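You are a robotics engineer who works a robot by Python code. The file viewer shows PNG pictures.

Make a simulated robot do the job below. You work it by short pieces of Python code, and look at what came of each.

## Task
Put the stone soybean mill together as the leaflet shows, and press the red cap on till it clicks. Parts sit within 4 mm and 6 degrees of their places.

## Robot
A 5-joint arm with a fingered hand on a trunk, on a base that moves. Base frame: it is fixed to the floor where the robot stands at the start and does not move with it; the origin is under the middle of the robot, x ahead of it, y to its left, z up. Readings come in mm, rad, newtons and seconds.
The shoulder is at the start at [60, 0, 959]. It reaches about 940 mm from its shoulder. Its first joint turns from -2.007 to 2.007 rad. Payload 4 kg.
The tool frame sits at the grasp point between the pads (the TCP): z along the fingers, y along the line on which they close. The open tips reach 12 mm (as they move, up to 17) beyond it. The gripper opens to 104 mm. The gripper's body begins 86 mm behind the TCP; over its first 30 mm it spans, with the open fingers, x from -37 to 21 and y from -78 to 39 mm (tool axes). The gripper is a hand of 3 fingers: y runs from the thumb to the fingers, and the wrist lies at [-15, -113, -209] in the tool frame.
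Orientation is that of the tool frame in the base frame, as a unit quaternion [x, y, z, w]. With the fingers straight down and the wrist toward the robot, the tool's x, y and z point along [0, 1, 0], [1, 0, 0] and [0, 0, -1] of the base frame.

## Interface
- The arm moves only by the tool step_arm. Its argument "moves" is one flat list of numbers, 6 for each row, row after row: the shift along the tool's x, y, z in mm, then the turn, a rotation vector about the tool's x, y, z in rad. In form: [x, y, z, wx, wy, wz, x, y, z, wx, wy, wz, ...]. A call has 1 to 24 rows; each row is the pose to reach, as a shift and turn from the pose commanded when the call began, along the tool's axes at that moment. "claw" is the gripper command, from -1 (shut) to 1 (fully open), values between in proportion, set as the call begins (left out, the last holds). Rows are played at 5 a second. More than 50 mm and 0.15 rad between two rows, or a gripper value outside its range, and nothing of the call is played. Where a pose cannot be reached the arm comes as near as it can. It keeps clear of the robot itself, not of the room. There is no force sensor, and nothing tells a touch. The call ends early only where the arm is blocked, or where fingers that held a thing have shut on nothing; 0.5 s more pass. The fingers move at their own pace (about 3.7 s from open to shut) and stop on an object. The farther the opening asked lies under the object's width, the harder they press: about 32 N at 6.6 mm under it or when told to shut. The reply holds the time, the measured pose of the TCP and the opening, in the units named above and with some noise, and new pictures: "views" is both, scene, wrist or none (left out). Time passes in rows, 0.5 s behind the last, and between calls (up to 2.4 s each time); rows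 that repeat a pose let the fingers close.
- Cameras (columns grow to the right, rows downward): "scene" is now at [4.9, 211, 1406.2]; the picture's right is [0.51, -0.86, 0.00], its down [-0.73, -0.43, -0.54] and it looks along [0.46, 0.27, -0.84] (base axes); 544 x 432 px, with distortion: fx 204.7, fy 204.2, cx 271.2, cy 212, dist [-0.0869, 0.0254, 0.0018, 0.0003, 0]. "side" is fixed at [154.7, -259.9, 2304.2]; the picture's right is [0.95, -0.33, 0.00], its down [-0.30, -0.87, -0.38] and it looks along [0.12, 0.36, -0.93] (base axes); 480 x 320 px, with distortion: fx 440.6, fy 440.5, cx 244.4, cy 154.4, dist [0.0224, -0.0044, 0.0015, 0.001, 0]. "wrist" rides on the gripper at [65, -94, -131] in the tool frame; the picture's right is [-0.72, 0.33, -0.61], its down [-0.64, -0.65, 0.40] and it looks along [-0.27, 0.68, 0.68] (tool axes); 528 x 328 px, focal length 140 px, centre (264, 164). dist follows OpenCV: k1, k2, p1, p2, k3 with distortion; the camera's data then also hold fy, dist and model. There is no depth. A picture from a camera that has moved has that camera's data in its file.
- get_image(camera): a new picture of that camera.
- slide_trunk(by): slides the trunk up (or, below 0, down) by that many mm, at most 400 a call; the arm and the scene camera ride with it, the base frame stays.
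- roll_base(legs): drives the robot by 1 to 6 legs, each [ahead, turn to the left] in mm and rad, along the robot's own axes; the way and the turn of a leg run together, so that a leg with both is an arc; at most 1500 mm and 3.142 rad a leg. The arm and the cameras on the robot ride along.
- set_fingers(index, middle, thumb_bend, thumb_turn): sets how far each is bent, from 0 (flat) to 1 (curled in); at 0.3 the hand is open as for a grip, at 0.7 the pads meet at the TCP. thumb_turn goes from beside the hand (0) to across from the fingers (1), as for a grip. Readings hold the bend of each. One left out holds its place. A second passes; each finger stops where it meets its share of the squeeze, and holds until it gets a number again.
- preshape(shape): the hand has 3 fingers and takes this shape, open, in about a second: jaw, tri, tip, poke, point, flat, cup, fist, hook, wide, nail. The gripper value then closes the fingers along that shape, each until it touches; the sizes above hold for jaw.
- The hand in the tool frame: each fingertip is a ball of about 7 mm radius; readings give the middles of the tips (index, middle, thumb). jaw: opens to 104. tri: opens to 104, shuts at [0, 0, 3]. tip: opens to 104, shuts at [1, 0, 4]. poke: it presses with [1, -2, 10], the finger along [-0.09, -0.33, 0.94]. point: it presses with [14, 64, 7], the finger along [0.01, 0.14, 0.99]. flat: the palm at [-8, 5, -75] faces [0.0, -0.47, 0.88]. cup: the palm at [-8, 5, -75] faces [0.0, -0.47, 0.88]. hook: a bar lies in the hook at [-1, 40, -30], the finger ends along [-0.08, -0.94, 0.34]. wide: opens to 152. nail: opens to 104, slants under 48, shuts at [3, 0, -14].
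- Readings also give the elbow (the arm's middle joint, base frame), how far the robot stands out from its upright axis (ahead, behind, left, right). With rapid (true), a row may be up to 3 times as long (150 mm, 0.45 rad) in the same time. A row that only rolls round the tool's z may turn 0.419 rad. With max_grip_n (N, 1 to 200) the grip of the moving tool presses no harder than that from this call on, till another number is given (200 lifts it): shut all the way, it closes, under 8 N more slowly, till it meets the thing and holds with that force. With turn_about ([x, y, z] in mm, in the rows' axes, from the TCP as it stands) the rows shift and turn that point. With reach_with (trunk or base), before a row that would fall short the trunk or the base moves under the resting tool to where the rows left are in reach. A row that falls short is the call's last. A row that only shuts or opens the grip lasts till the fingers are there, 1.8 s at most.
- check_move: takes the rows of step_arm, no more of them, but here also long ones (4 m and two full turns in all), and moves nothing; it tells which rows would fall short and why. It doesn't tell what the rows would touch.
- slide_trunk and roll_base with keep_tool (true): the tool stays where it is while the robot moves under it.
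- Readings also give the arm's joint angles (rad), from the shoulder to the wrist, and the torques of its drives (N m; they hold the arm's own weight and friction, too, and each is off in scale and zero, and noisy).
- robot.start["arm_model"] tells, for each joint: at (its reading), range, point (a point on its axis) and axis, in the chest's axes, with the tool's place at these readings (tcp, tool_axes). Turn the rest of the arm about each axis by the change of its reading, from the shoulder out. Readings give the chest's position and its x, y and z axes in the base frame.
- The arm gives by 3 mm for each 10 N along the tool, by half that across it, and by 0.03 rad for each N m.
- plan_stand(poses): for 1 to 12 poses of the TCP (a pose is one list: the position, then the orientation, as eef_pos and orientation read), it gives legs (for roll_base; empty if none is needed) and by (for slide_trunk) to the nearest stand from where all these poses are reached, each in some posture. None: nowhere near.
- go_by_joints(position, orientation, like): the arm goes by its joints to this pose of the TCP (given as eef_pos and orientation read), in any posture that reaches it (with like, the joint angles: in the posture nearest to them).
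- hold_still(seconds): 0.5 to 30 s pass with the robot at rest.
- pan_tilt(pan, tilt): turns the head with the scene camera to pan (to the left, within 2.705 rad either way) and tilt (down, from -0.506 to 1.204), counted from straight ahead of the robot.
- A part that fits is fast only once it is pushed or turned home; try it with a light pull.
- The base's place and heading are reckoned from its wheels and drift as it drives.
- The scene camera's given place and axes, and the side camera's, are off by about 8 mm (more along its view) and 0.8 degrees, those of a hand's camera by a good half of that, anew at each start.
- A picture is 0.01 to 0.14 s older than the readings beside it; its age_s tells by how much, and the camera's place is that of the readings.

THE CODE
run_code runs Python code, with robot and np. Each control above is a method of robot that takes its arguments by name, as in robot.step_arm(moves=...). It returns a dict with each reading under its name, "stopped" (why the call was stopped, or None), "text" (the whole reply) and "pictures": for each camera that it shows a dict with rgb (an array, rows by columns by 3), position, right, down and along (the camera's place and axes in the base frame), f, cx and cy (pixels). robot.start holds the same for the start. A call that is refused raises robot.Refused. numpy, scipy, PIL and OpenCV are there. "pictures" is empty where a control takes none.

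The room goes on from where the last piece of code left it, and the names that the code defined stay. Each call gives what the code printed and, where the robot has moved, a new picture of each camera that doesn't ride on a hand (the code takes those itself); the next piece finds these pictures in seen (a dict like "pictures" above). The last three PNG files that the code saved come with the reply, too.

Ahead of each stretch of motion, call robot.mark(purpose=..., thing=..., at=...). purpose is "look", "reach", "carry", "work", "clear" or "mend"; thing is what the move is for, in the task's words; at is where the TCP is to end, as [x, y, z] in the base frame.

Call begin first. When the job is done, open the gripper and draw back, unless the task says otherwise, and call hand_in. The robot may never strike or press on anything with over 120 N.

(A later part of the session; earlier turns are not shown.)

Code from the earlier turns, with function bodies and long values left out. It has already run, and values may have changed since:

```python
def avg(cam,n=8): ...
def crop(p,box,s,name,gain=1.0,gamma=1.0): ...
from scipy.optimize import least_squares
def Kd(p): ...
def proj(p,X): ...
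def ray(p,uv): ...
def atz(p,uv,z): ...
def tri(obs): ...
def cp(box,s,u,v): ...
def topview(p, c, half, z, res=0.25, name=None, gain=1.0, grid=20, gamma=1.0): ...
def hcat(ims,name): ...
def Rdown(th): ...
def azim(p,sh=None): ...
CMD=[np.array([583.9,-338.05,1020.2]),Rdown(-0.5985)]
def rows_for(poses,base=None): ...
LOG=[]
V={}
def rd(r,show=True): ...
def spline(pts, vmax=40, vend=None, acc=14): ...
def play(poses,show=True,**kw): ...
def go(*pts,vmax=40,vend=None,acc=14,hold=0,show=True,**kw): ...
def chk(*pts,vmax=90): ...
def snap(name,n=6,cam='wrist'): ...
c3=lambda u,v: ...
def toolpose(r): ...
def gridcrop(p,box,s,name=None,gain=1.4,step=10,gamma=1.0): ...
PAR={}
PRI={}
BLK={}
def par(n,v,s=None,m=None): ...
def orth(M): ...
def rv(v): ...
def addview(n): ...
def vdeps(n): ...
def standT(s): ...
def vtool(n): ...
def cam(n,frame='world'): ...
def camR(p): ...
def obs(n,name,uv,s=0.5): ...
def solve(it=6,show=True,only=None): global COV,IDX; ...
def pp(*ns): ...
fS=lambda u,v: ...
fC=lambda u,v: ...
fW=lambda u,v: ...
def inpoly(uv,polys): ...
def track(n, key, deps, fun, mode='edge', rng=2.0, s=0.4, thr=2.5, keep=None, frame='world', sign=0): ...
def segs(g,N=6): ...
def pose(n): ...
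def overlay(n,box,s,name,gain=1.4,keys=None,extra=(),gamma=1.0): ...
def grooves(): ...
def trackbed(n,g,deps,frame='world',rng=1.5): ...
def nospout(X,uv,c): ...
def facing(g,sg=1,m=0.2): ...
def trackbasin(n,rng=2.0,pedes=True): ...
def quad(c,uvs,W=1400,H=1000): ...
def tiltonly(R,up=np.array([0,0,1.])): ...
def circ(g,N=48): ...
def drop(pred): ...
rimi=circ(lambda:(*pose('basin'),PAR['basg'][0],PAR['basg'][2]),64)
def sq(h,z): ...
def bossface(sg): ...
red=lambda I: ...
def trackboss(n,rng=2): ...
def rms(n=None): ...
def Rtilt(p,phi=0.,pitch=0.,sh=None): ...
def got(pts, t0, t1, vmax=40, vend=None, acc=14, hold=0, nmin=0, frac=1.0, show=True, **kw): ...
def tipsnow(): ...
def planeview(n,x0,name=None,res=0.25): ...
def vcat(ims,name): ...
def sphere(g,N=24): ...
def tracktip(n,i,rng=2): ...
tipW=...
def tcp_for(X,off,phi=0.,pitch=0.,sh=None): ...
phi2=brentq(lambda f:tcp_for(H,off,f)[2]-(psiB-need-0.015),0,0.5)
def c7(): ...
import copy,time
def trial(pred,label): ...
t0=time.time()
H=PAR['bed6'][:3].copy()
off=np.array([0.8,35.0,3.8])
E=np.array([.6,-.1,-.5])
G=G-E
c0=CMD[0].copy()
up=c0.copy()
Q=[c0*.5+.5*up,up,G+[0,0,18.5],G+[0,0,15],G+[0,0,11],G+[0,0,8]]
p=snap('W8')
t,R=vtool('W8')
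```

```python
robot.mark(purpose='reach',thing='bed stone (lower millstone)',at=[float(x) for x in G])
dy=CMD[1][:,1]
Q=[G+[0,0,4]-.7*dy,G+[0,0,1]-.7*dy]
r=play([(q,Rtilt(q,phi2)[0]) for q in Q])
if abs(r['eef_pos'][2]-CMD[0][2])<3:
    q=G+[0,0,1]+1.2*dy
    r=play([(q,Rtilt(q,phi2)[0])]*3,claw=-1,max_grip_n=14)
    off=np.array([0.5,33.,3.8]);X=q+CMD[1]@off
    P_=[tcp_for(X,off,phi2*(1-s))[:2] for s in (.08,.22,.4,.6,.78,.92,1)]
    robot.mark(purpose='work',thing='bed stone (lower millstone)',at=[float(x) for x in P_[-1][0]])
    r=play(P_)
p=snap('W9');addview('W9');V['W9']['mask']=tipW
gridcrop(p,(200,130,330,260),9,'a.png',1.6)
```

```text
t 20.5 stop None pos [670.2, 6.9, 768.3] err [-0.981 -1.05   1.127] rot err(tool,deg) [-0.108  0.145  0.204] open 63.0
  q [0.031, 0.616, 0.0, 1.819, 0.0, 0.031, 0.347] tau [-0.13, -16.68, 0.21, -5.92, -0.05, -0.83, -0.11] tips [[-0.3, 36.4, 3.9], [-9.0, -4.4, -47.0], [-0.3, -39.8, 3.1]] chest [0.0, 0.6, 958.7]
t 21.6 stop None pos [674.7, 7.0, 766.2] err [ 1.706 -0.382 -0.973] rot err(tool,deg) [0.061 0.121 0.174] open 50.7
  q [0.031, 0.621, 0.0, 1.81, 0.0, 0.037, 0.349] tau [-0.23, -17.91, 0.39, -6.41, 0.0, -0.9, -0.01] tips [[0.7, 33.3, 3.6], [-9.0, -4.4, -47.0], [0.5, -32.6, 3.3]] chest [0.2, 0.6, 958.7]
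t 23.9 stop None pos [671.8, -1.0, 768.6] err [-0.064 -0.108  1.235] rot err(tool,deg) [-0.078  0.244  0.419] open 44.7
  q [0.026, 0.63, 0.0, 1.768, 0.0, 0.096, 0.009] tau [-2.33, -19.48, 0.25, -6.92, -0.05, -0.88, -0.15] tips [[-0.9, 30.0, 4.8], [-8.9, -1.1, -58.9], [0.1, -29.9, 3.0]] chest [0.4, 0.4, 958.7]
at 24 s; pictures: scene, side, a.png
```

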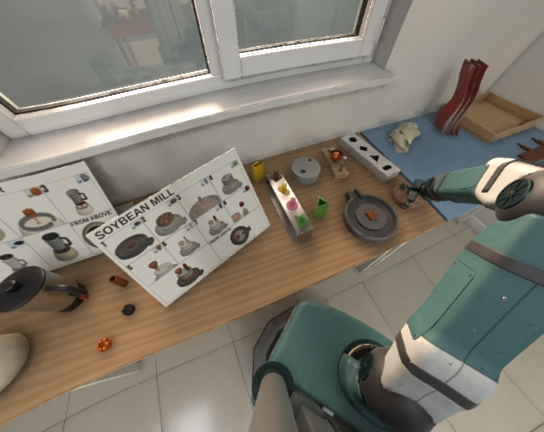

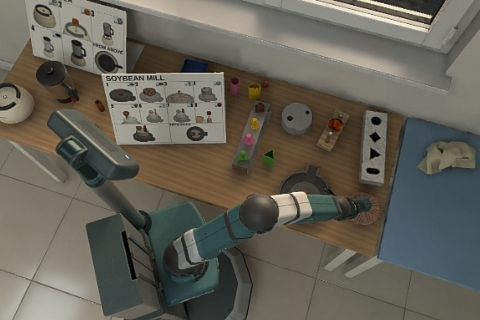

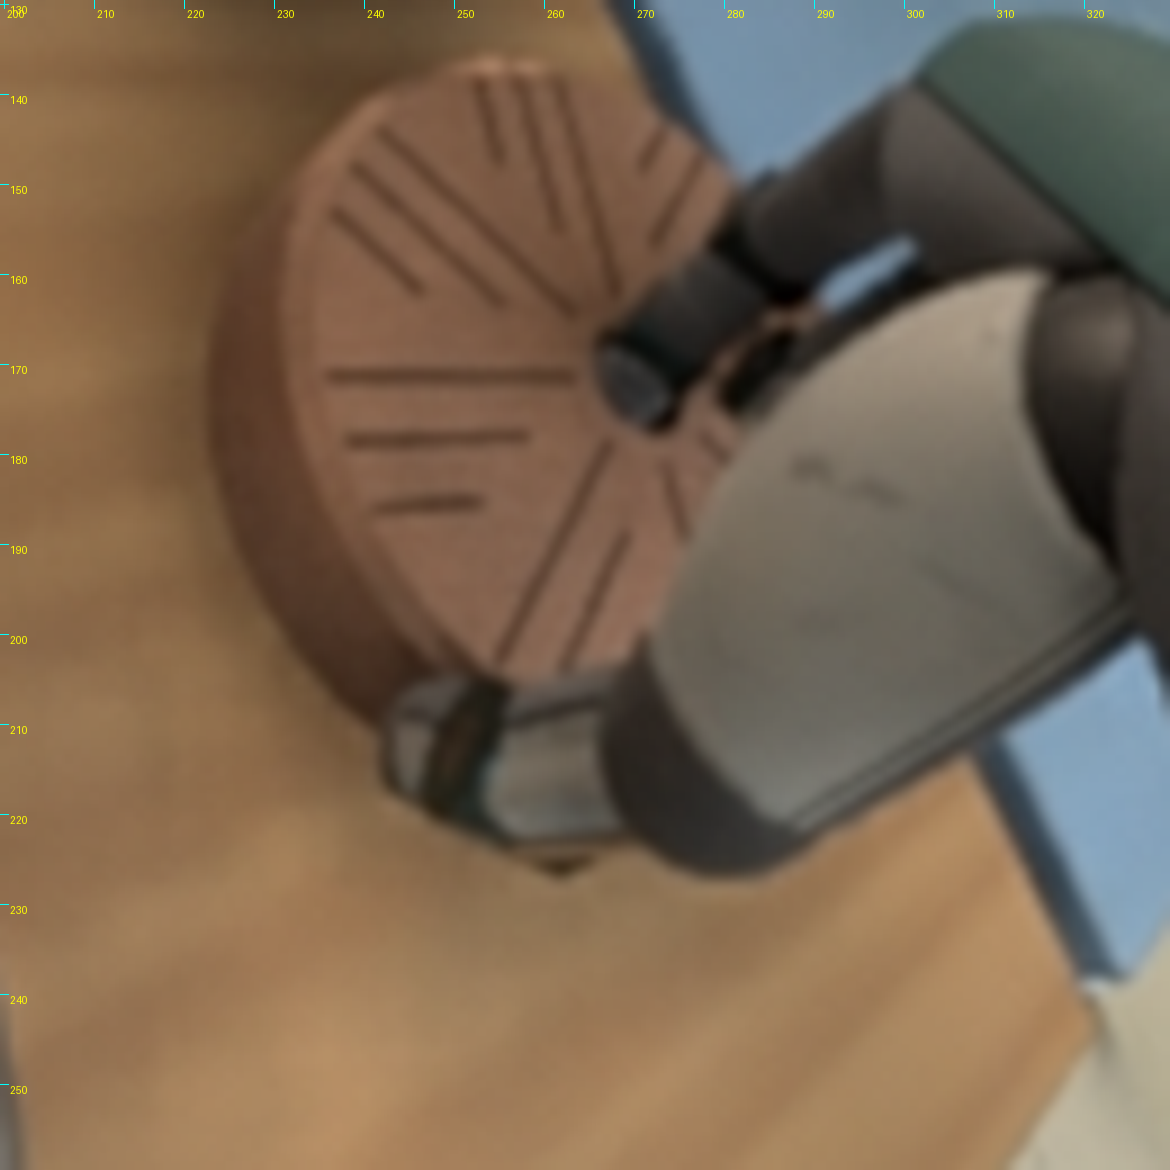

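```python
FLIP=Rdown(0).T   # world-like frame fixed to the tool: X=tool y, Y=tool x, Z=-tool z
def tpose(n): t,R=pose(n);return FLIP@t,FLIP@R
def bedinhand(n,init,pix=None):
    k='bh_'+n;par(k,init,[30,30,30,.3,.3,1])
    if pix:
        c=cam(n,'tool')
        def f(x):
            PAR[k][:]=x;t,R=tpose(k);return np.r_[np.ravel([proj(c,t+R@np.array(X,float))-uv for X,uv in pix]),(x-init)*[.02,.02,.02,3,3,1]]
        PAR[k][:]=least_squares(f,PAR[k].copy()).x
    for it in range(3):
        m=trackbed(n,lambda:tpose(k),[k],'tool',rng=2.5-it*.5)
        track(n,'bb',[k,'bedg'],circ(lambda:(*tpose(k),-PAR['bedg'][3],PAR['bedg'][2])),rng=2,s=1.5,frame='tool',keep=facing(lambda:tpose(k)[0],1,0.3))
        solve(2,show=False,only=[k])
    print(m,end=' ');rms(n);print(k,PAR[k][:3],np.degrees(PAR[k][3:]),'+-',np.sqrt(np.diag(COV)));return PAR[k].copy()
tipW2=[[(239,220),(239,203),(254,202),(268,200),(276,182),(264,179),(264,165),(283,145),(300,128),(528,100),(528,328),(330,240),(260,230)]]
V['W9']['mask']=tipW2
f9=lambda u,v:cp((200,130),9,u,v)
pol=lambda r,a:[r*np.cos(np.radians(a)),r*np.sin(np.radians(a)),0]
bh=bedinhand('W9',np.array([30,0,3,0,0,0.]),[([0,0,0],f9(640,383)),(pol(56,135),f9(327,376)),(pol(56,90),f9(378,128)),(pol(56,45),f9(555,78)),(pol(56,180),f9(497,663))])
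t,R=vtool('W9');print(t+R@tpose('bh_W9')[0])
overlay('W9',(200,130,330,260),9,'a.png',1.6,extra=[sphere(lambda f=f:(t+R@np.array(f),7)) for f in LOG[-1]['fingertips']])
p=snap('C9',6,'scene');addview('C9');gridcrop(p,(375,165,440,220),18,'b.png')
```

```text
38 {'bedgr': 0.17, 'bb': 0.07}
bh_W9 [35.065 -1.539  3.159] [-0.442 -0.04  -3.205] +- [1.026 0.503 1.082 0.01  0.008 0.005]
[706.975  -3.193 771.292]
at 24 s; pictures: a.png, b.png
```

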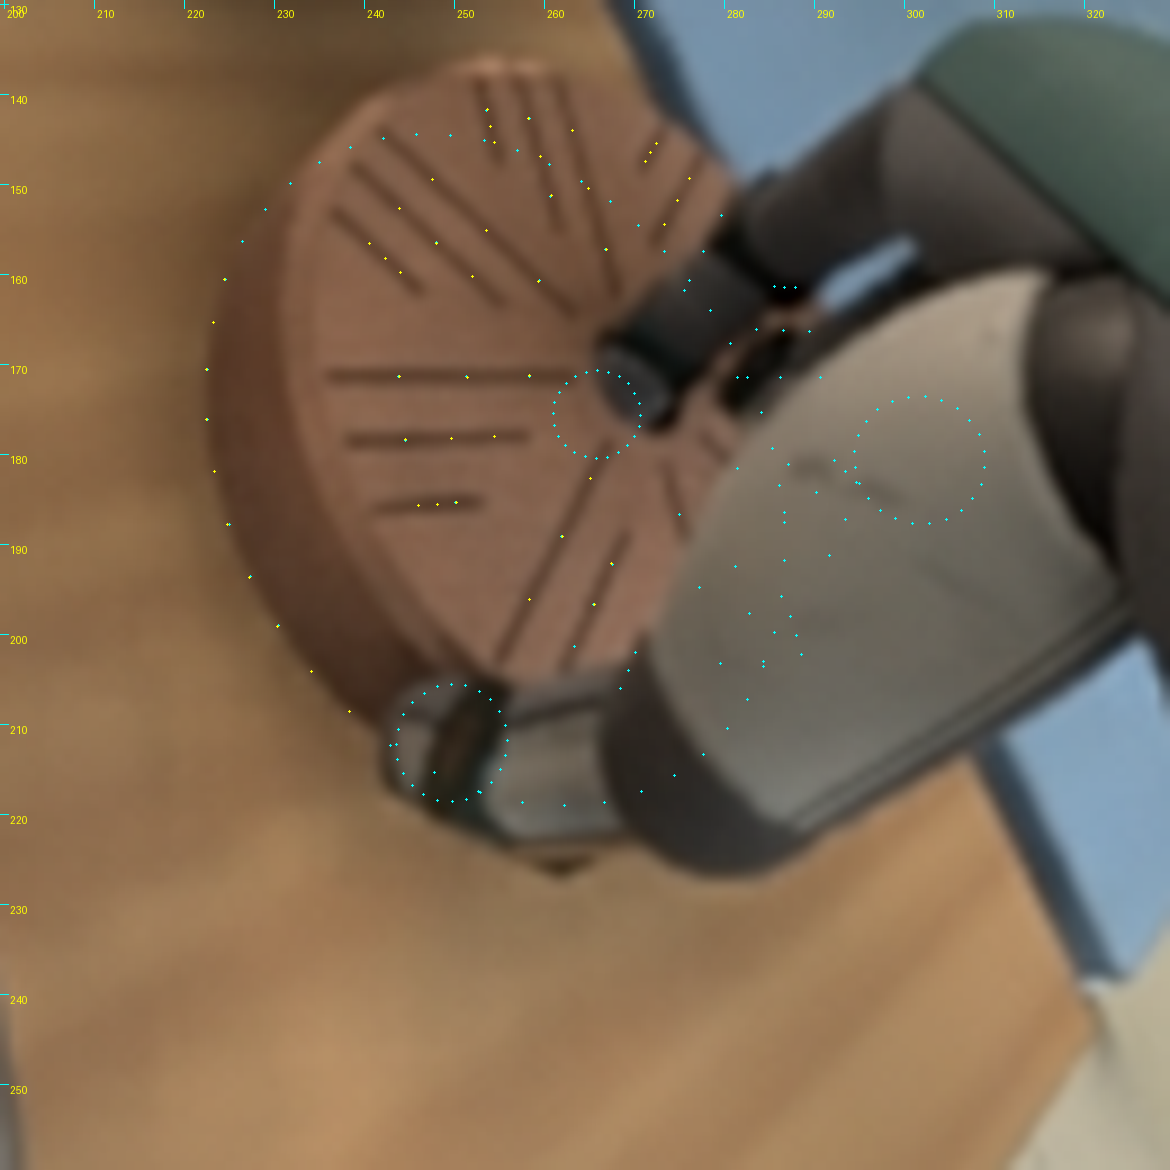

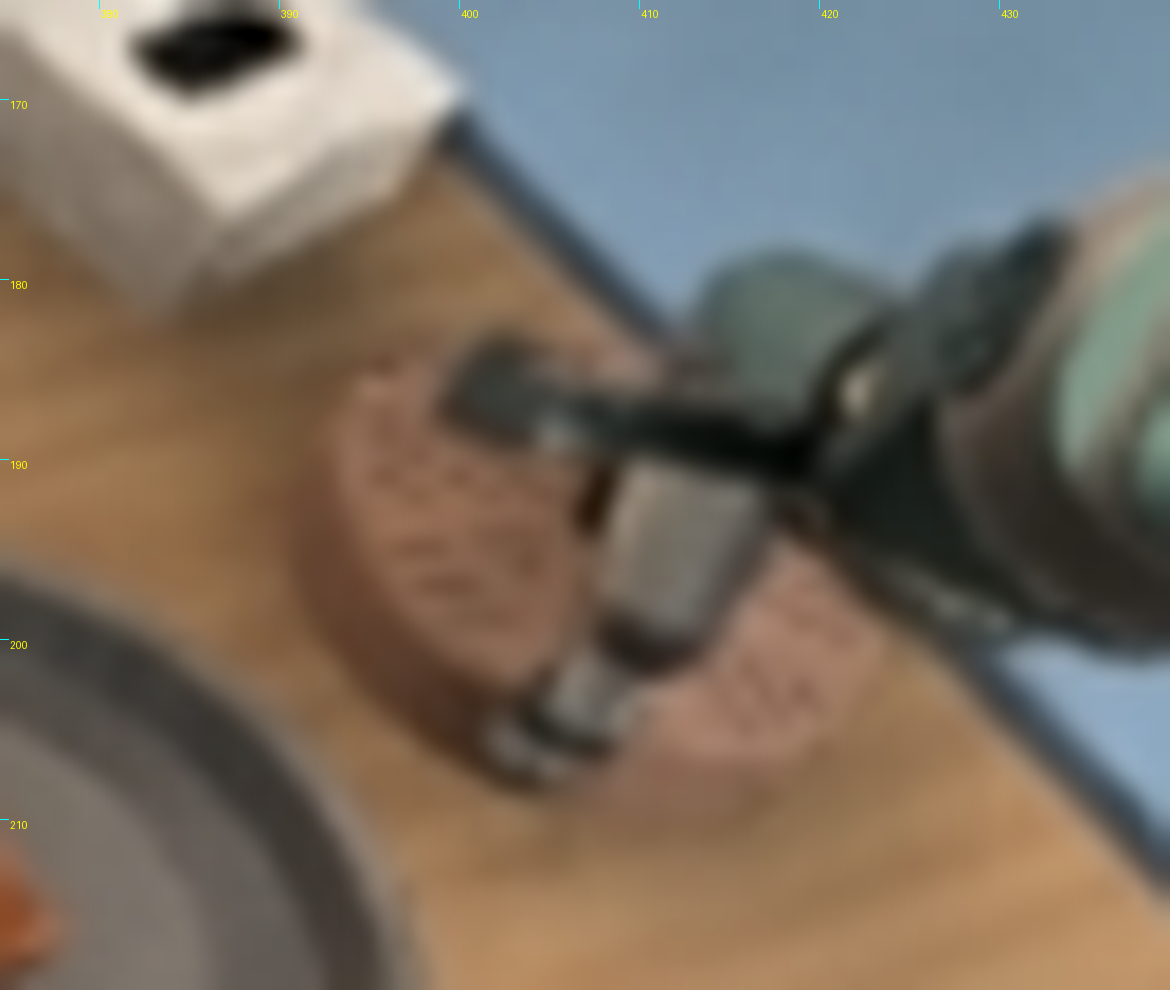

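```python
robot.mark(purpose='carry',thing='bed stone (lower millstone)',at=[489,99,803])
c0=CMD[0].copy()
r=play([(c0+[0,0,z],Rdown(azim(c0))) for z in (0,0,2,6,11,16)],claw=-1,max_grip_n=200)
p=snap('W10');addview('W10');V['W10']['mask']=tipW2
gridcrop(p,(200,130,330,260),9,'a.png',1.6)
bh=bedinhand('W10',bh)
overlay('W10',(200,130,330,260),9,'a.png',1.6)
```

```text
t 26.2 stop None pos [672.5, -0.7, 782.0] err [ 0.636  0.192 -1.365] rot err(tool,deg) [0.326 0.158 0.095] open 39.8
  q [0.026, 0.602, 0.0, 1.758, 0.0, 0.141, 0.002] tau [-0.25, -23.01, 0.5, -9.22, -0.07, -1.9, 0.0] tips [[0.6, 30.0, 4.4], [-8.9, -1.1, -58.9], [0.0, -28.0, 2.7]] chest [1.1, -0.5, 958.6]
30 {'bedgr': 2.2, 'bb': 1.33}
bh_W10 [33.888 -4.221 -2.84 ] [ 7.956  4.955 -6.751] +- [2.083 1.025 2.135 0.011 0.01  0.008]
at 26 s; pictures: scene, side, a.png
```

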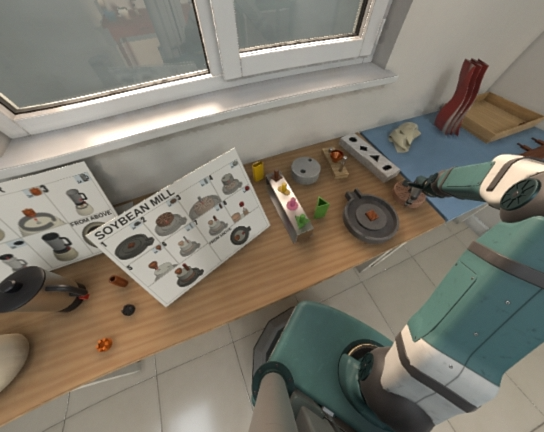

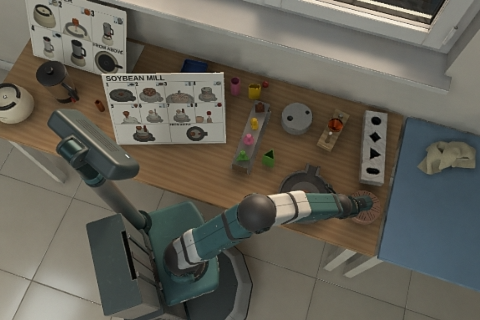

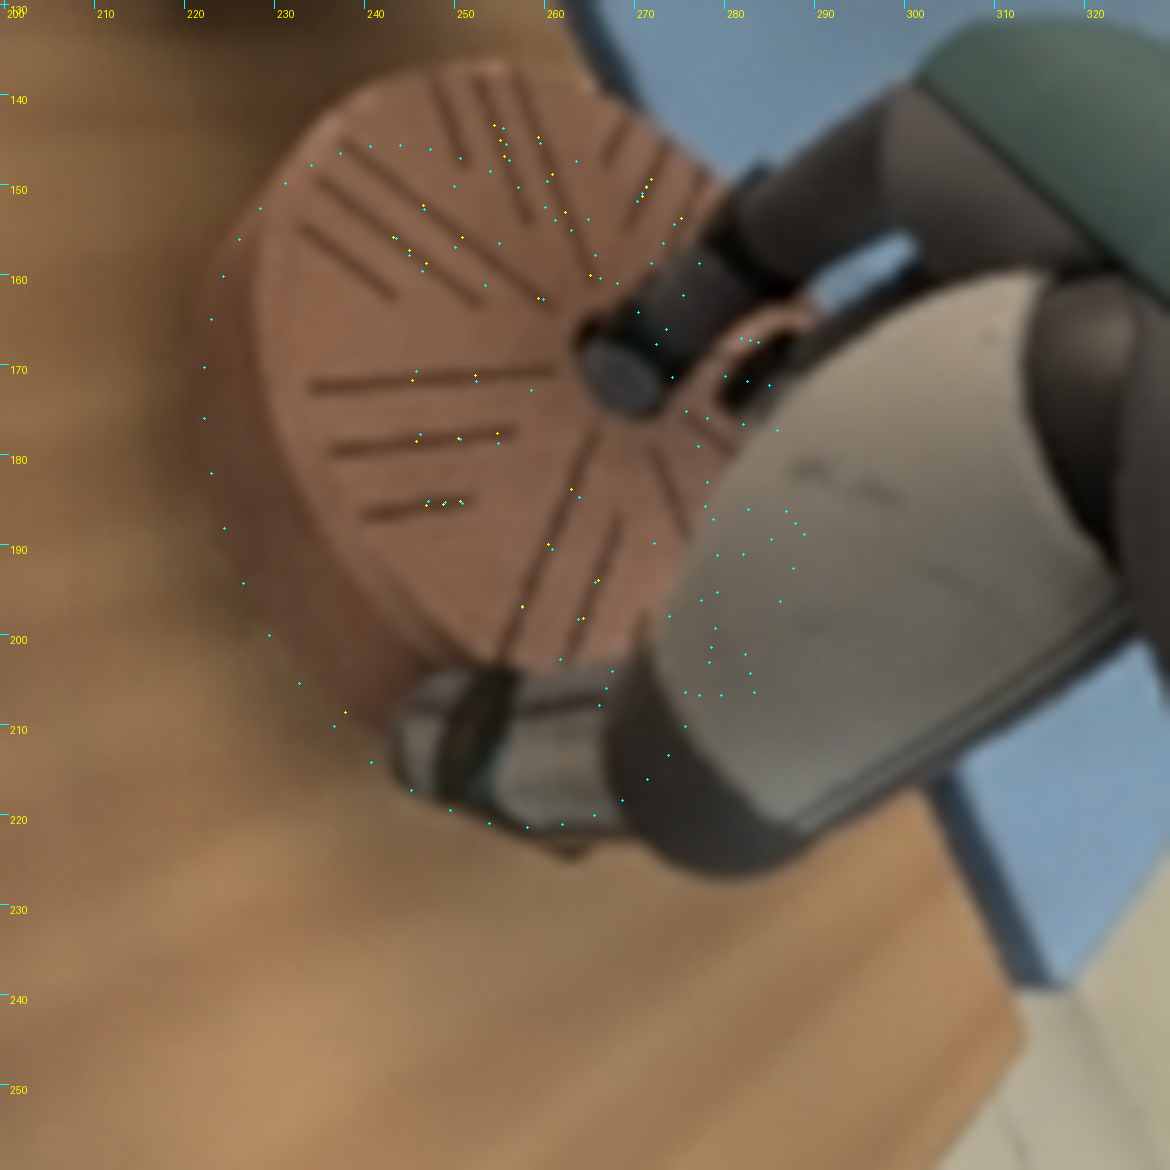

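```python
bh=bedinhand('W10',PAR['bh_W9'].copy(),[([0,0,0],f9(620,370)),(pol(56,135),f9(310,388)),(pol(56,90),f9(338,138)),(pol(56,45),f9(513,72)),(pol(56,180),f9(503,662))])
overlay('W10',(200,130,330,260),9,'a.png',1.6)
p=snap('W10b');addview('W10b');V['W10b']['mask']=tipW2;bh=bedinhand('W10b',bh)
p=snap('C10',6,'scene');addview('C10');gridcrop(p,(375,165,440,220),18,'b.png');print(tipsnow())
```

```text
41 {'bedgr': 0.19, 'bb': 0.18}
bh_W10 [36.322  1.342  1.182] [-3.705  1.41   0.152] +- [1.513 0.679 1.481 0.009 0.009 0.005]
41 {'bedgr': 0.19, 'bb': 0.28}
bh_W10b [36.366  1.32   1.186] [-3.743  1.369  0.18 ] +- [1.663 0.74  1.613 0.009 0.009 0.006]
[[  0.695  30.129   4.365]
 [ -9.154  -1.62  -58.635]
 [  0.15  -27.877   3.365]]
at 26 s; pictures: scene, side, a.png, b.png
```

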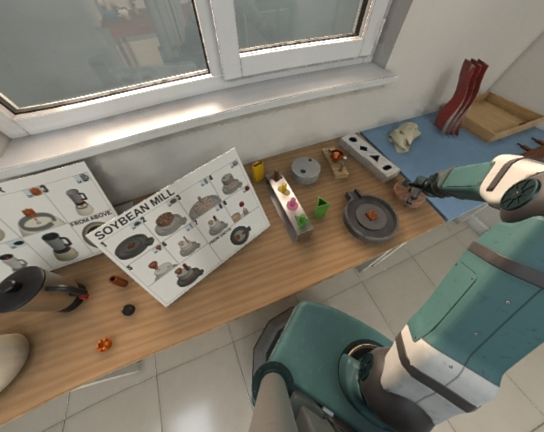

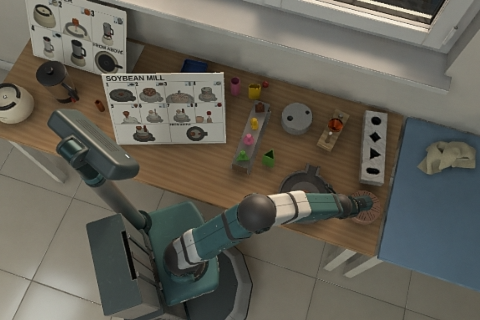

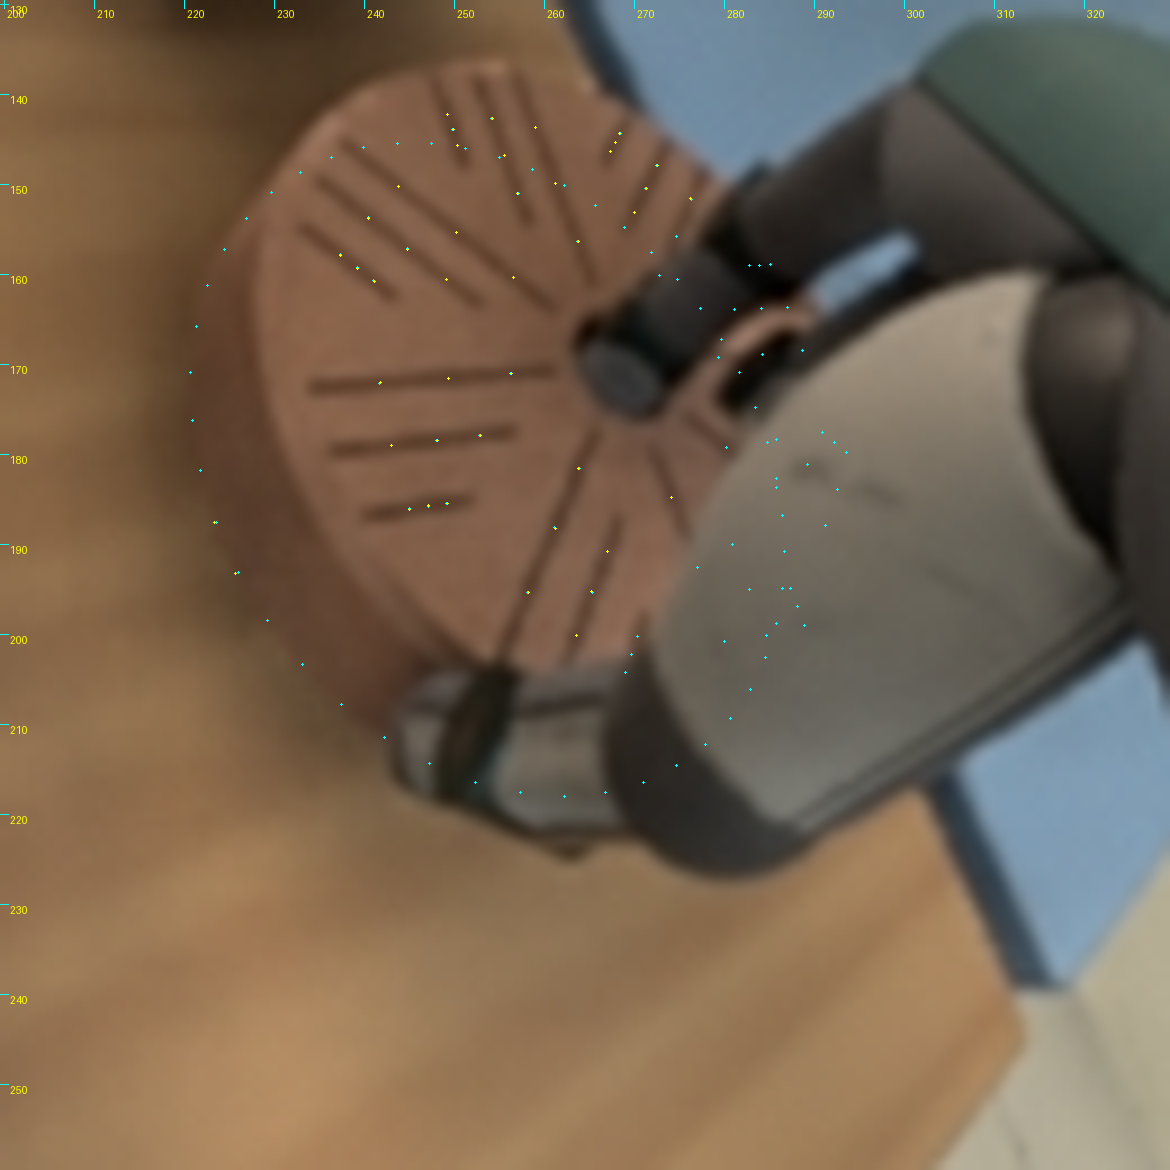

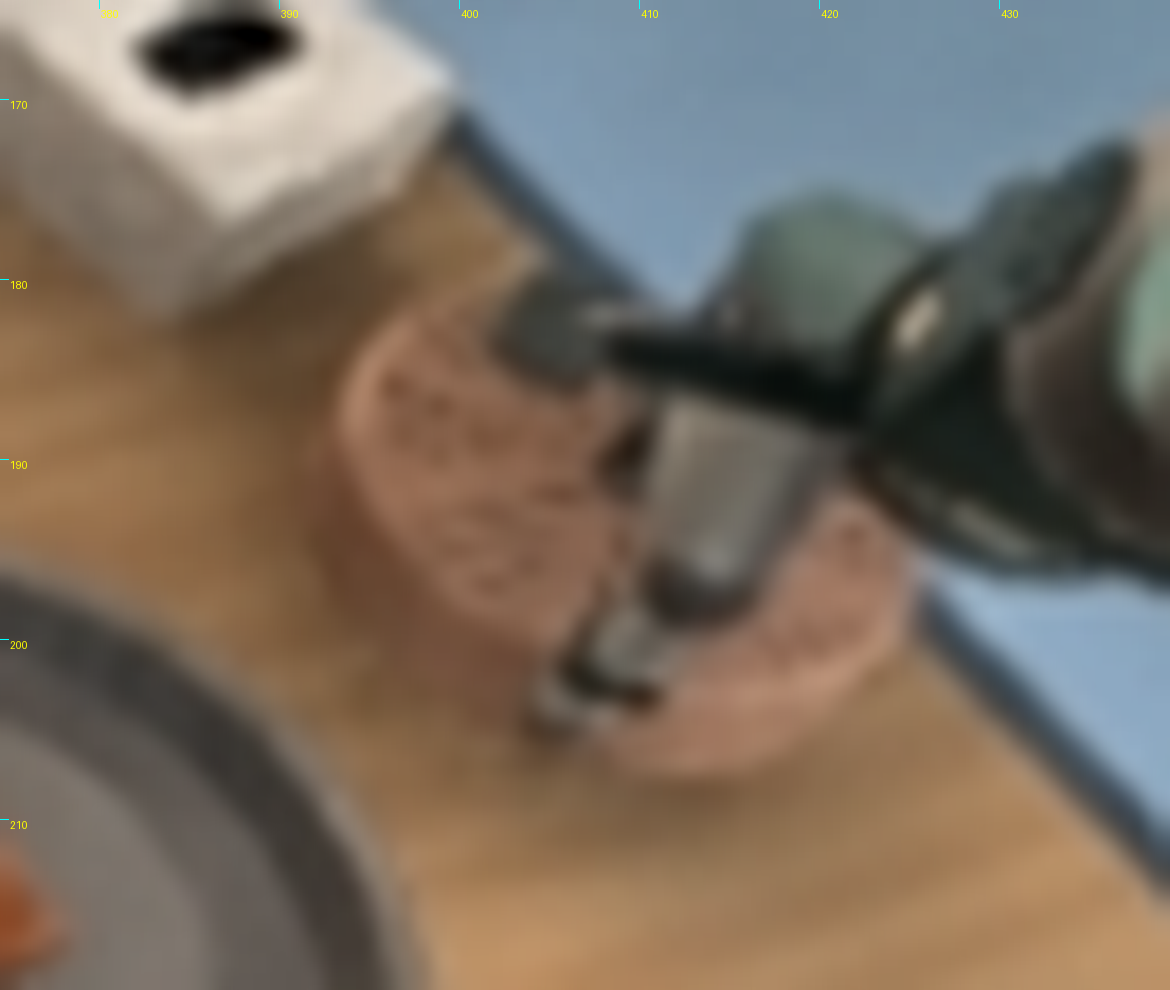

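```python
t,R=tpose('bh_W10b');offb=t+R@[0,0,-31]
B=PAR['basin'][:3].copy();ph=np.radians(2.2)
G,Rg,psi=tcp_for([B[0],B[1],796],offb,ph);print(G,np.degrees(psi))
robot.mark(purpose='carry',thing='bed stone (lower millstone)',at=[float(G[0]),float(G[1]),803])
c0=CMD[0].copy()
r=got([c0+[-8,4,34],(c0*.7+G*.3)*[1,1,0]+[0,0,832],(c0*.25+G*.75)*[1,1,0]+[0,0,832],G],(0,0),(ph,0),vmax=20,acc=6)
p=snap('W11');addview('W11');V['W11']['mask']=[[(215,215),(215,150),(245,132),(300,128),(528,100),(528,328),(330,240),(260,232)]]
for it in range(3):print(trackbasin('W11',4-it));solve(2,only=['v_W11','basin'])
V['W11']['mask']=tipW2;bh=bedinhand('W11',bh);solve(3);pp('v_W11','basin','basg','m_wrist')
overlay('W11',(0,0,400,328),4,'a.png',1.5)
```

```text
[487.891  98.461 825.744] 7.74395605716622
t 29.6 stop None pos [489.1, 98.8, 825.4] err [ 1.209  0.339 -0.344] rot err(tool,deg) [-0.154  0.063  0.037] open 39.8
  q [-0.187, 0.117, 0.0, 2.367, 0.0, 0.007, 0.066] tau [-0.72, -13.39, 0.27, -9.14, -0.08, -1.82, 0.01] tips [[1.1, 31.8, 4.7], [-8.9, -1.1, -58.9], [0.2, -28.2, 3.2]] chest [0.8, -0.3, 958.6]
[np.int64(29), np.int64(30), np.int64(0)]
chi2/n 0.55 439
[np.int64(32), np.int64(30), np.int64(0)]
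chi2/n 0.59 442
[np.int64(32), np.int64(30), np.int64(0)]
chi2/n 0.57 442
40 {'rimo': 1.94, 'rimi': 0.46, 'bedgr': 0.2, 'bb': 0.11}
bh_W11 [35.63   1.134  1.896] [-3.557  1.806 -1.65 ] +- [1.029 0.485 1.073 0.009 0.008 0.005]
chi2/n 0.37 1575
v_W11 [ 0.657 -0.26   1.52  -0.001  0.001 -0.   ] +- [0.568 0.537 0.524 0.002 0.002 0.002]
basin [522.757 103.404 738.32   -0.     -0.      0.936] +- [1.181 0.727 1.001 0.    0.    0.013]
basg [42.472 97.151 88.523 34.    55.446 41.782 16.911] +- [0.606 0.25  0.227 0.001 0.162 0.933 0.164]
m_wrist [ 1.487 -1.407 -6.561 -0.005 -0.001 -0.   ] +- [0.719 0.741 1.402 0.003 0.002 0.002]
at 30 s; pictures: scene, side, a.png
```

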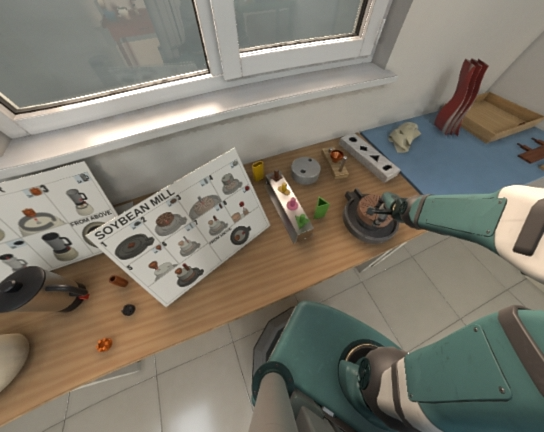

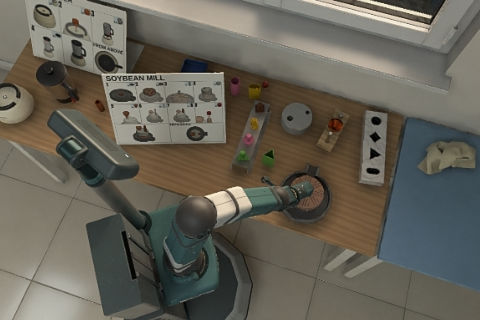

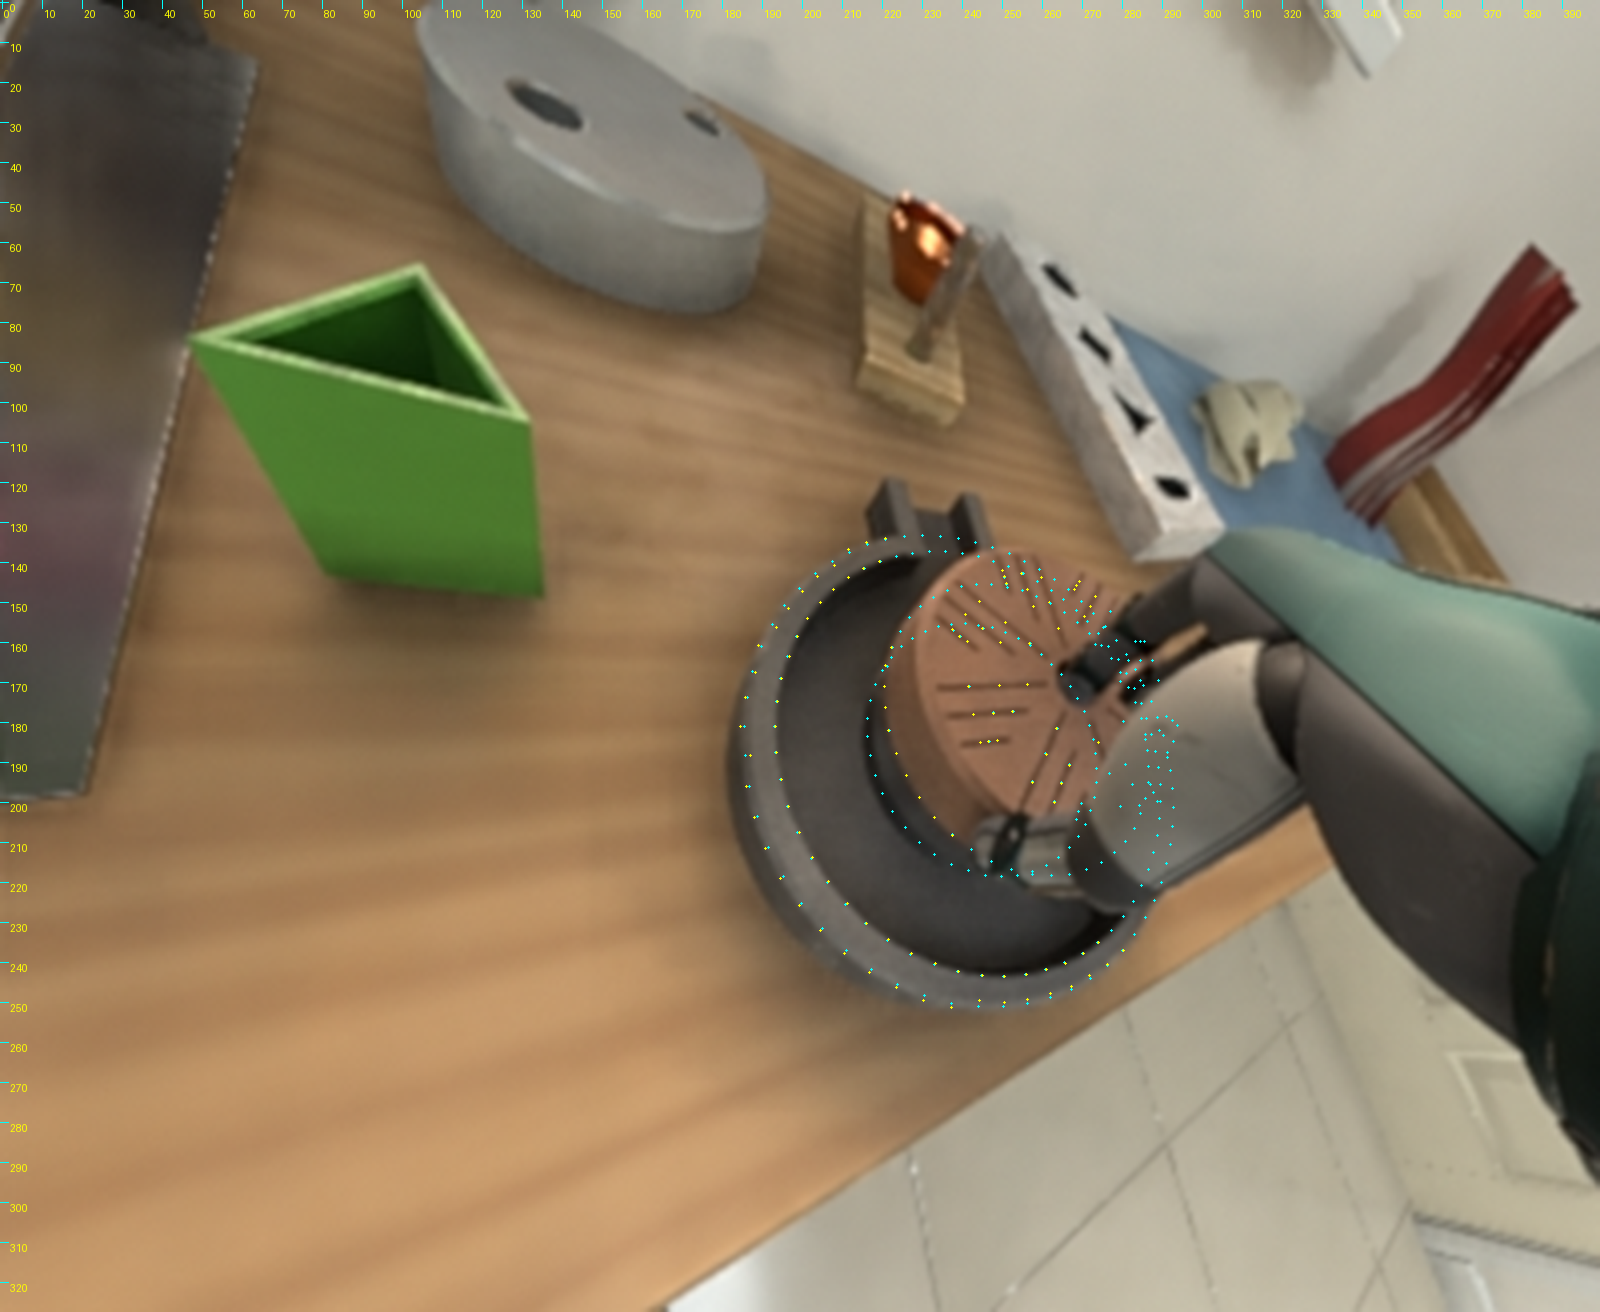

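```python
for k,uv in {'runhop':(545,105),'runrod':(701,121),'blkB':(1226,525),'oval':(1172,487),'sq':(1096,345),'round':(1059,278),'rackA':(964,402),'spout':(979,494)}.items():obs('W11',k,fW(*uv),0.8)
BLK.pop(('tr','W11','rimo'))
solve(3);pp('v_W11','basin','basg','m_wrist','bh_W11','L_runhop','L_runrod')
def worldof(n,k):
    t,R=vtool(n);a,B_=tpose(k);return t+R@a,R@B_
t,R=worldof('W11','bh_W11');print('top',t,'socket',t+R@[0,0,-31]-PAR['basin'][:3],'axis',R[:,2],'yaw err',np.degrees(np.arctan2(R[1,0],R[0,0])+np.pi/4-PAR['basin'][5]))
print(vtool('W11')[0]-CMD[0])
p=snap('S11',6,'side');addview('S11');p=snap('C11',6,'scene');addview('C11')
ex=[circ(lambda:(t,R,-3,60)),circ(lambda:(t,R,-28,60)),rimi]
hcat([overlay('S11',(272,160,337,228),10,None,1.6,extra=ex),overlay('C11',(338,178,408,246),10,None,extra=ex)],'a.png')
```

```text
chi2/n 0.32 1559
v_W11 [ 0.542 -0.178  0.68   0.     0.001 -0.   ] +- [0.569 0.538 0.551 0.002 0.002 0.002]
basin [522.624 103.589 738.937  -0.     -0.      0.936] +- [1.182 0.73  0.995 0.    0.    0.013]
basg [42.518 97.036 88.528 34.    55.425 41.84  16.878] +- [0.585 0.256 0.227 0.001 0.162 0.931 0.164]
m_wrist [ 1.578 -1.387 -7.074 -0.005 -0.    -0.002] +- [0.712 0.74  1.403 0.003 0.002 0.002]
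bh_W11 [35.896  0.947  1.886 -0.063  0.031 -0.027] +- [1.567 0.728 1.36  0.009 0.008 0.005]
L_runhop [578.896 409.772 788.894] +- [2.399 2.375 2.421]
L_runrod [652.74  412.8   789.069] +- [2.717 2.34  2.571]
top [523.87  104.179 828.16 ] socket [ 0.422 -0.227 58.245] axis [0.027 0.026 0.999] yaw err -2.483867424422481
[0.526 0.045 0.437]
at 30 s; pictures: a.png
```

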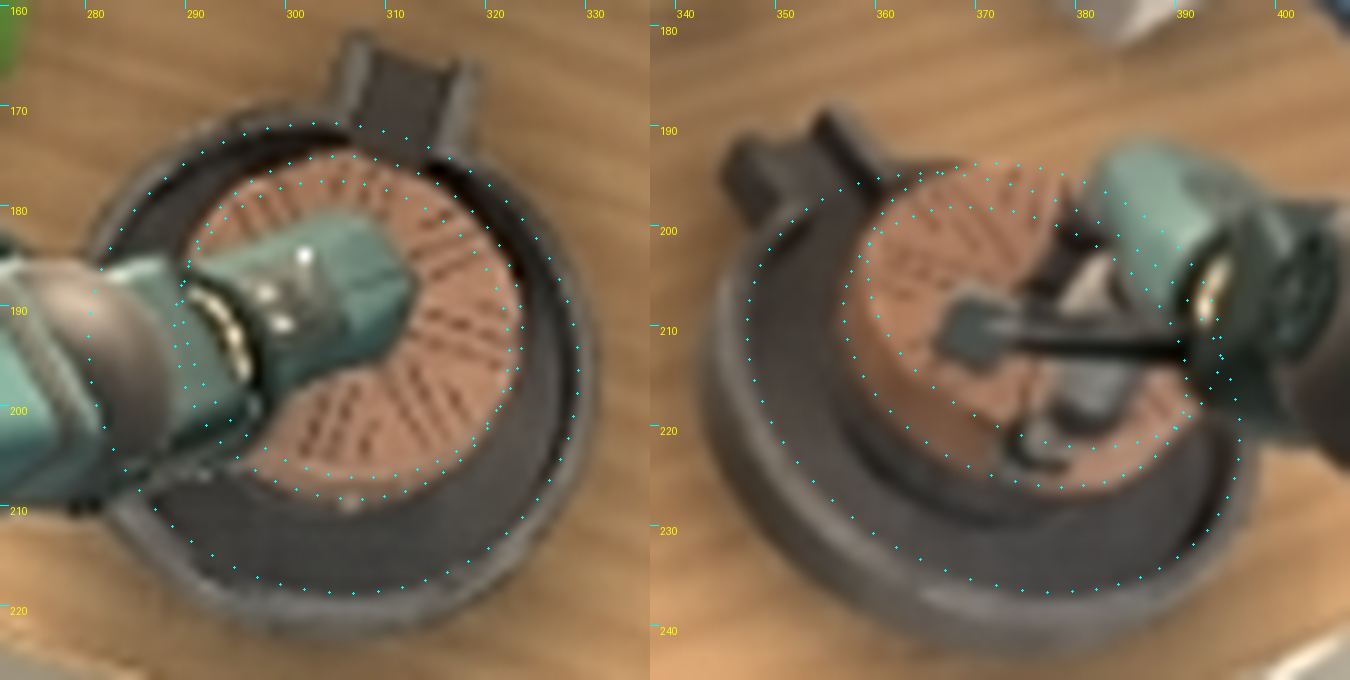

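```python
t,R=tpose('bh_W11');offb=t+R@[0,0,-31];B=PAR['basin'][:3].copy();E=np.array([.5,0,.4]);ph2=np.radians(0.8)
def at(z,ph_,pit=0.): 
    p,R,_=tcp_for(np.array([B[0],B[1],z])-E,offb,ph_,pit);return p,R
pit=-0.02
r=play([at(794,(ph+ph2)/2,pit/2)]+[at(z,ph2,pit) for z in (790,786.5,783.5,781,778.5)])
p=snap('W12');addview('W12')
stoneW=[[(215,215),(215,150),(245,132),(300,128),(528,100),(528,328),(330,240),(260,232)]]
def meas(n,bh):
    V[n]['mask']=stoneW
    for it in range(3):track(n,'rimi',['basin','basg'],rimi,rng=3-it*.5,keep=nospout,s=0.5);solve(2,show=False,only=['v_'+n])
    V[n]['mask']=tipW2;bh=bedinhand(n,bh)
    t,R=worldof(n,'bh_'+n);print('top',t,'socket',t+R@[0,0,-31]-PAR['basin'][:3],'axis',R[:,2],'yaw err',np.degrees(np.arctan2(R[1,0],R[0,0])+np.pi/4-PAR['basin'][5]));return bh
bh=meas('W12',PAR['bh_W11'].copy())
overlay('W12',(170,110,330,270),8,'a.png',1.5)
```

```text
t 31.0 stop None pos [488.1, 98.6, 811.4] err [1.056 0.464 4.956] rot err(tool,deg) [-0.389  0.046 -0.182] open 39.5
  q [-0.19, 0.154, 0.0, 2.389, 0.0, -0.073, 0.023] tau [-1.19, -8.41, 0.42, -5.67, -0.11, -1.27, -0.13] tips [[0.7, 30.1, 3.7], [-8.9, -1.1, -58.9], [0.6, -28.1, 2.7]] chest [-0.1, 0.3, 958.5]
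40 {'rimi': 0.19, 'bedgr': 0.17, 'bb': 0.29}
bh_W12 [34.633  1.132  3.577] [-3.07   1.258 -1.777] +- [1.008 0.478 1.049 0.009 0.008 0.005]
top [521.748 105.573 817.051] socket [-0.488  0.839 47.138] axis [-0.013  0.037  0.999] yaw err -0.4357986924783088
at 31 s; pictures: scene, side, a.png
```

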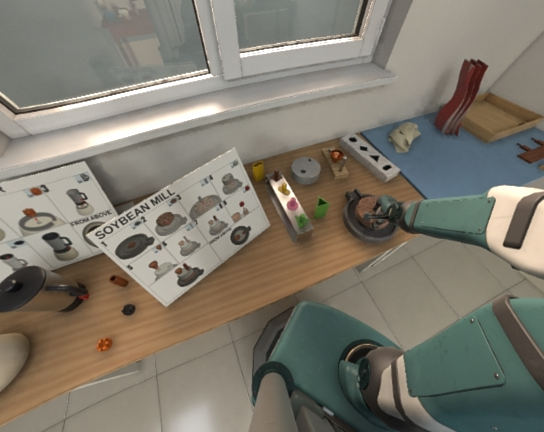

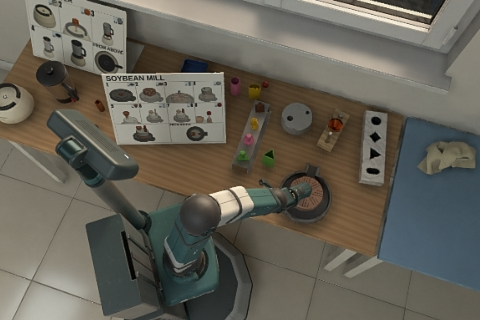

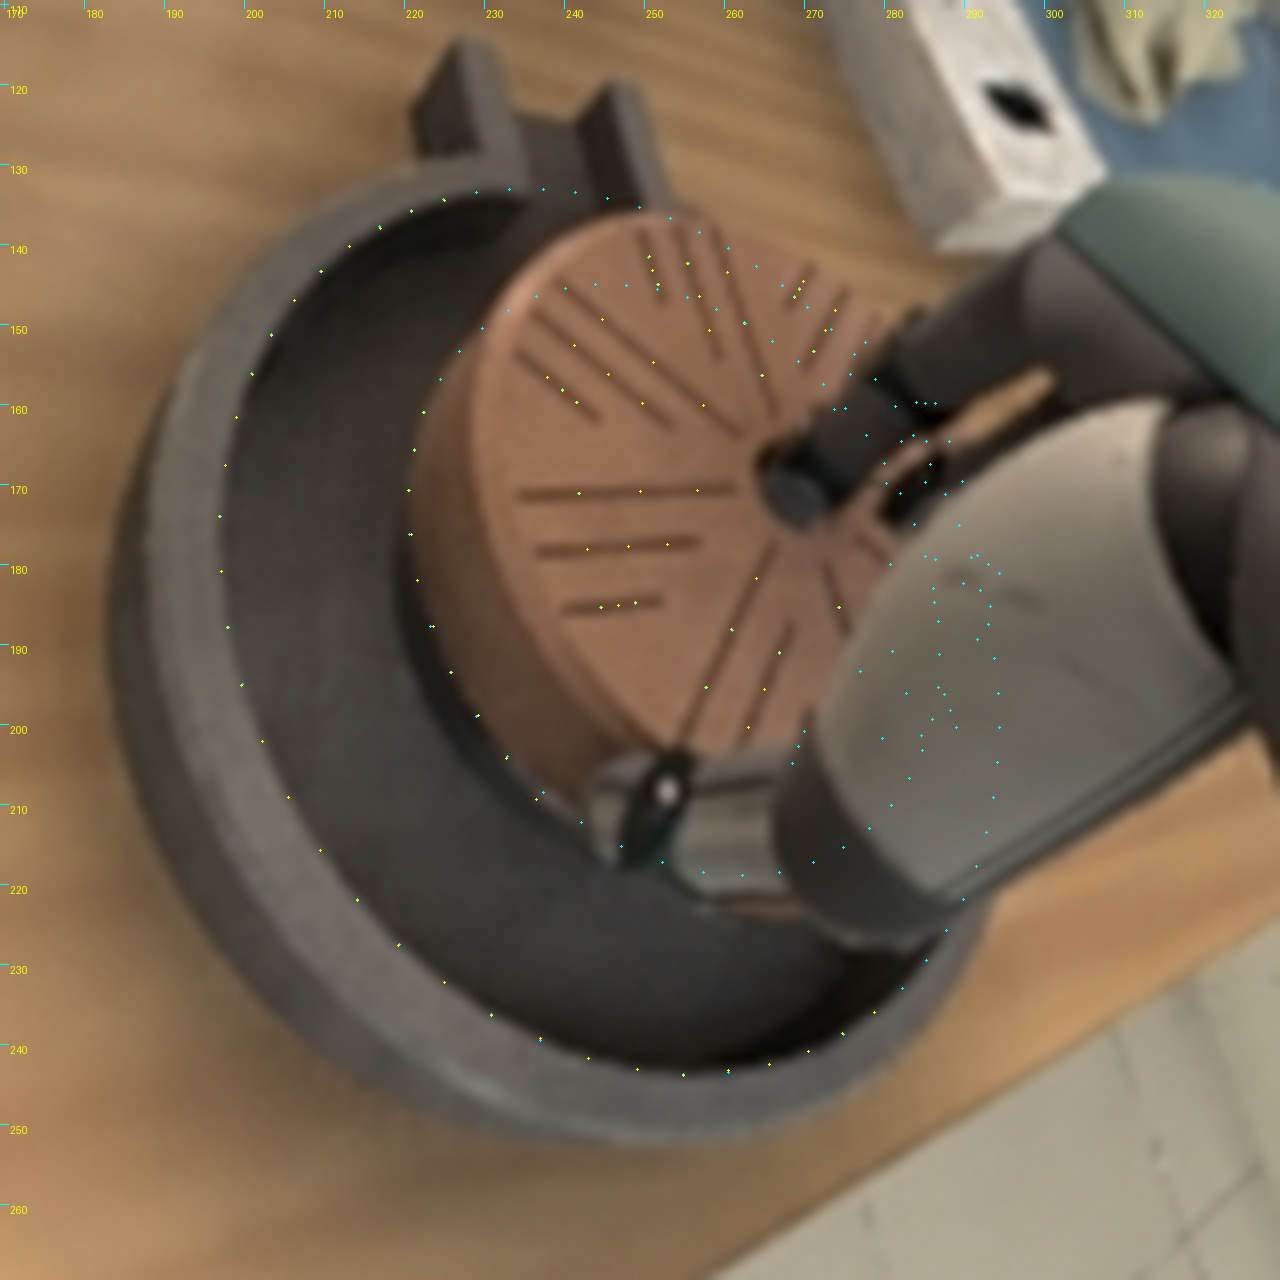

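```python
off=np.array([0.9,34.8,3.8]);X=CMD[0]+CMD[1]@off;print(X,B)
X1=np.array([B[0]-.5,B[1]-.2,X[2]+1])
ph3=np.radians(-16)
P_=[tcp_for(X+(X1-X)*min(1,s*3+.3),off,ph2+(ph3-ph2)*s,pit*(1-s))[:2] for s in (0,0,.05,.14,.26,.39,.52,.65,.78,.88,.96,1)]
robot.mark(purpose='work',thing='bed stone (lower millstone)',at=[float(x) for x in P_[-1][0]])
r=play(P_,claw=-1,max_grip_n=9)
p=snap('W13');addview('W13');gridcrop(p,(170,110,330,270),8,'a.png',1.5)
p=snap('C13',6,'scene');addview('C13');gridcrop(p,(335,175,410,250),14,'b.png')
```

```text
[521.243 105.005 803.354] [522.624 103.589 738.937]
t 33.7 stop None pos [492.1, 86.2, 809.8] err [-0.233  0.8    1.545] rot err(tool,deg) [-0.775 -0.018  0.306] open 45.1
  q [-0.201, 0.154, 0.0, 2.4, 0.0, -0.119, -0.438] tau [-0.54, -8.97, 0.14, -5.04, -0.09, -0.72, -0.15] tips [[0.1, 30.4, 4.1], [-8.9, -1.1, -58.9], [0.6, -30.4, 3.6]] chest [0.3, 0.4, 958.3]
at 34 s; pictures: scene, side, a.png, b.png
```

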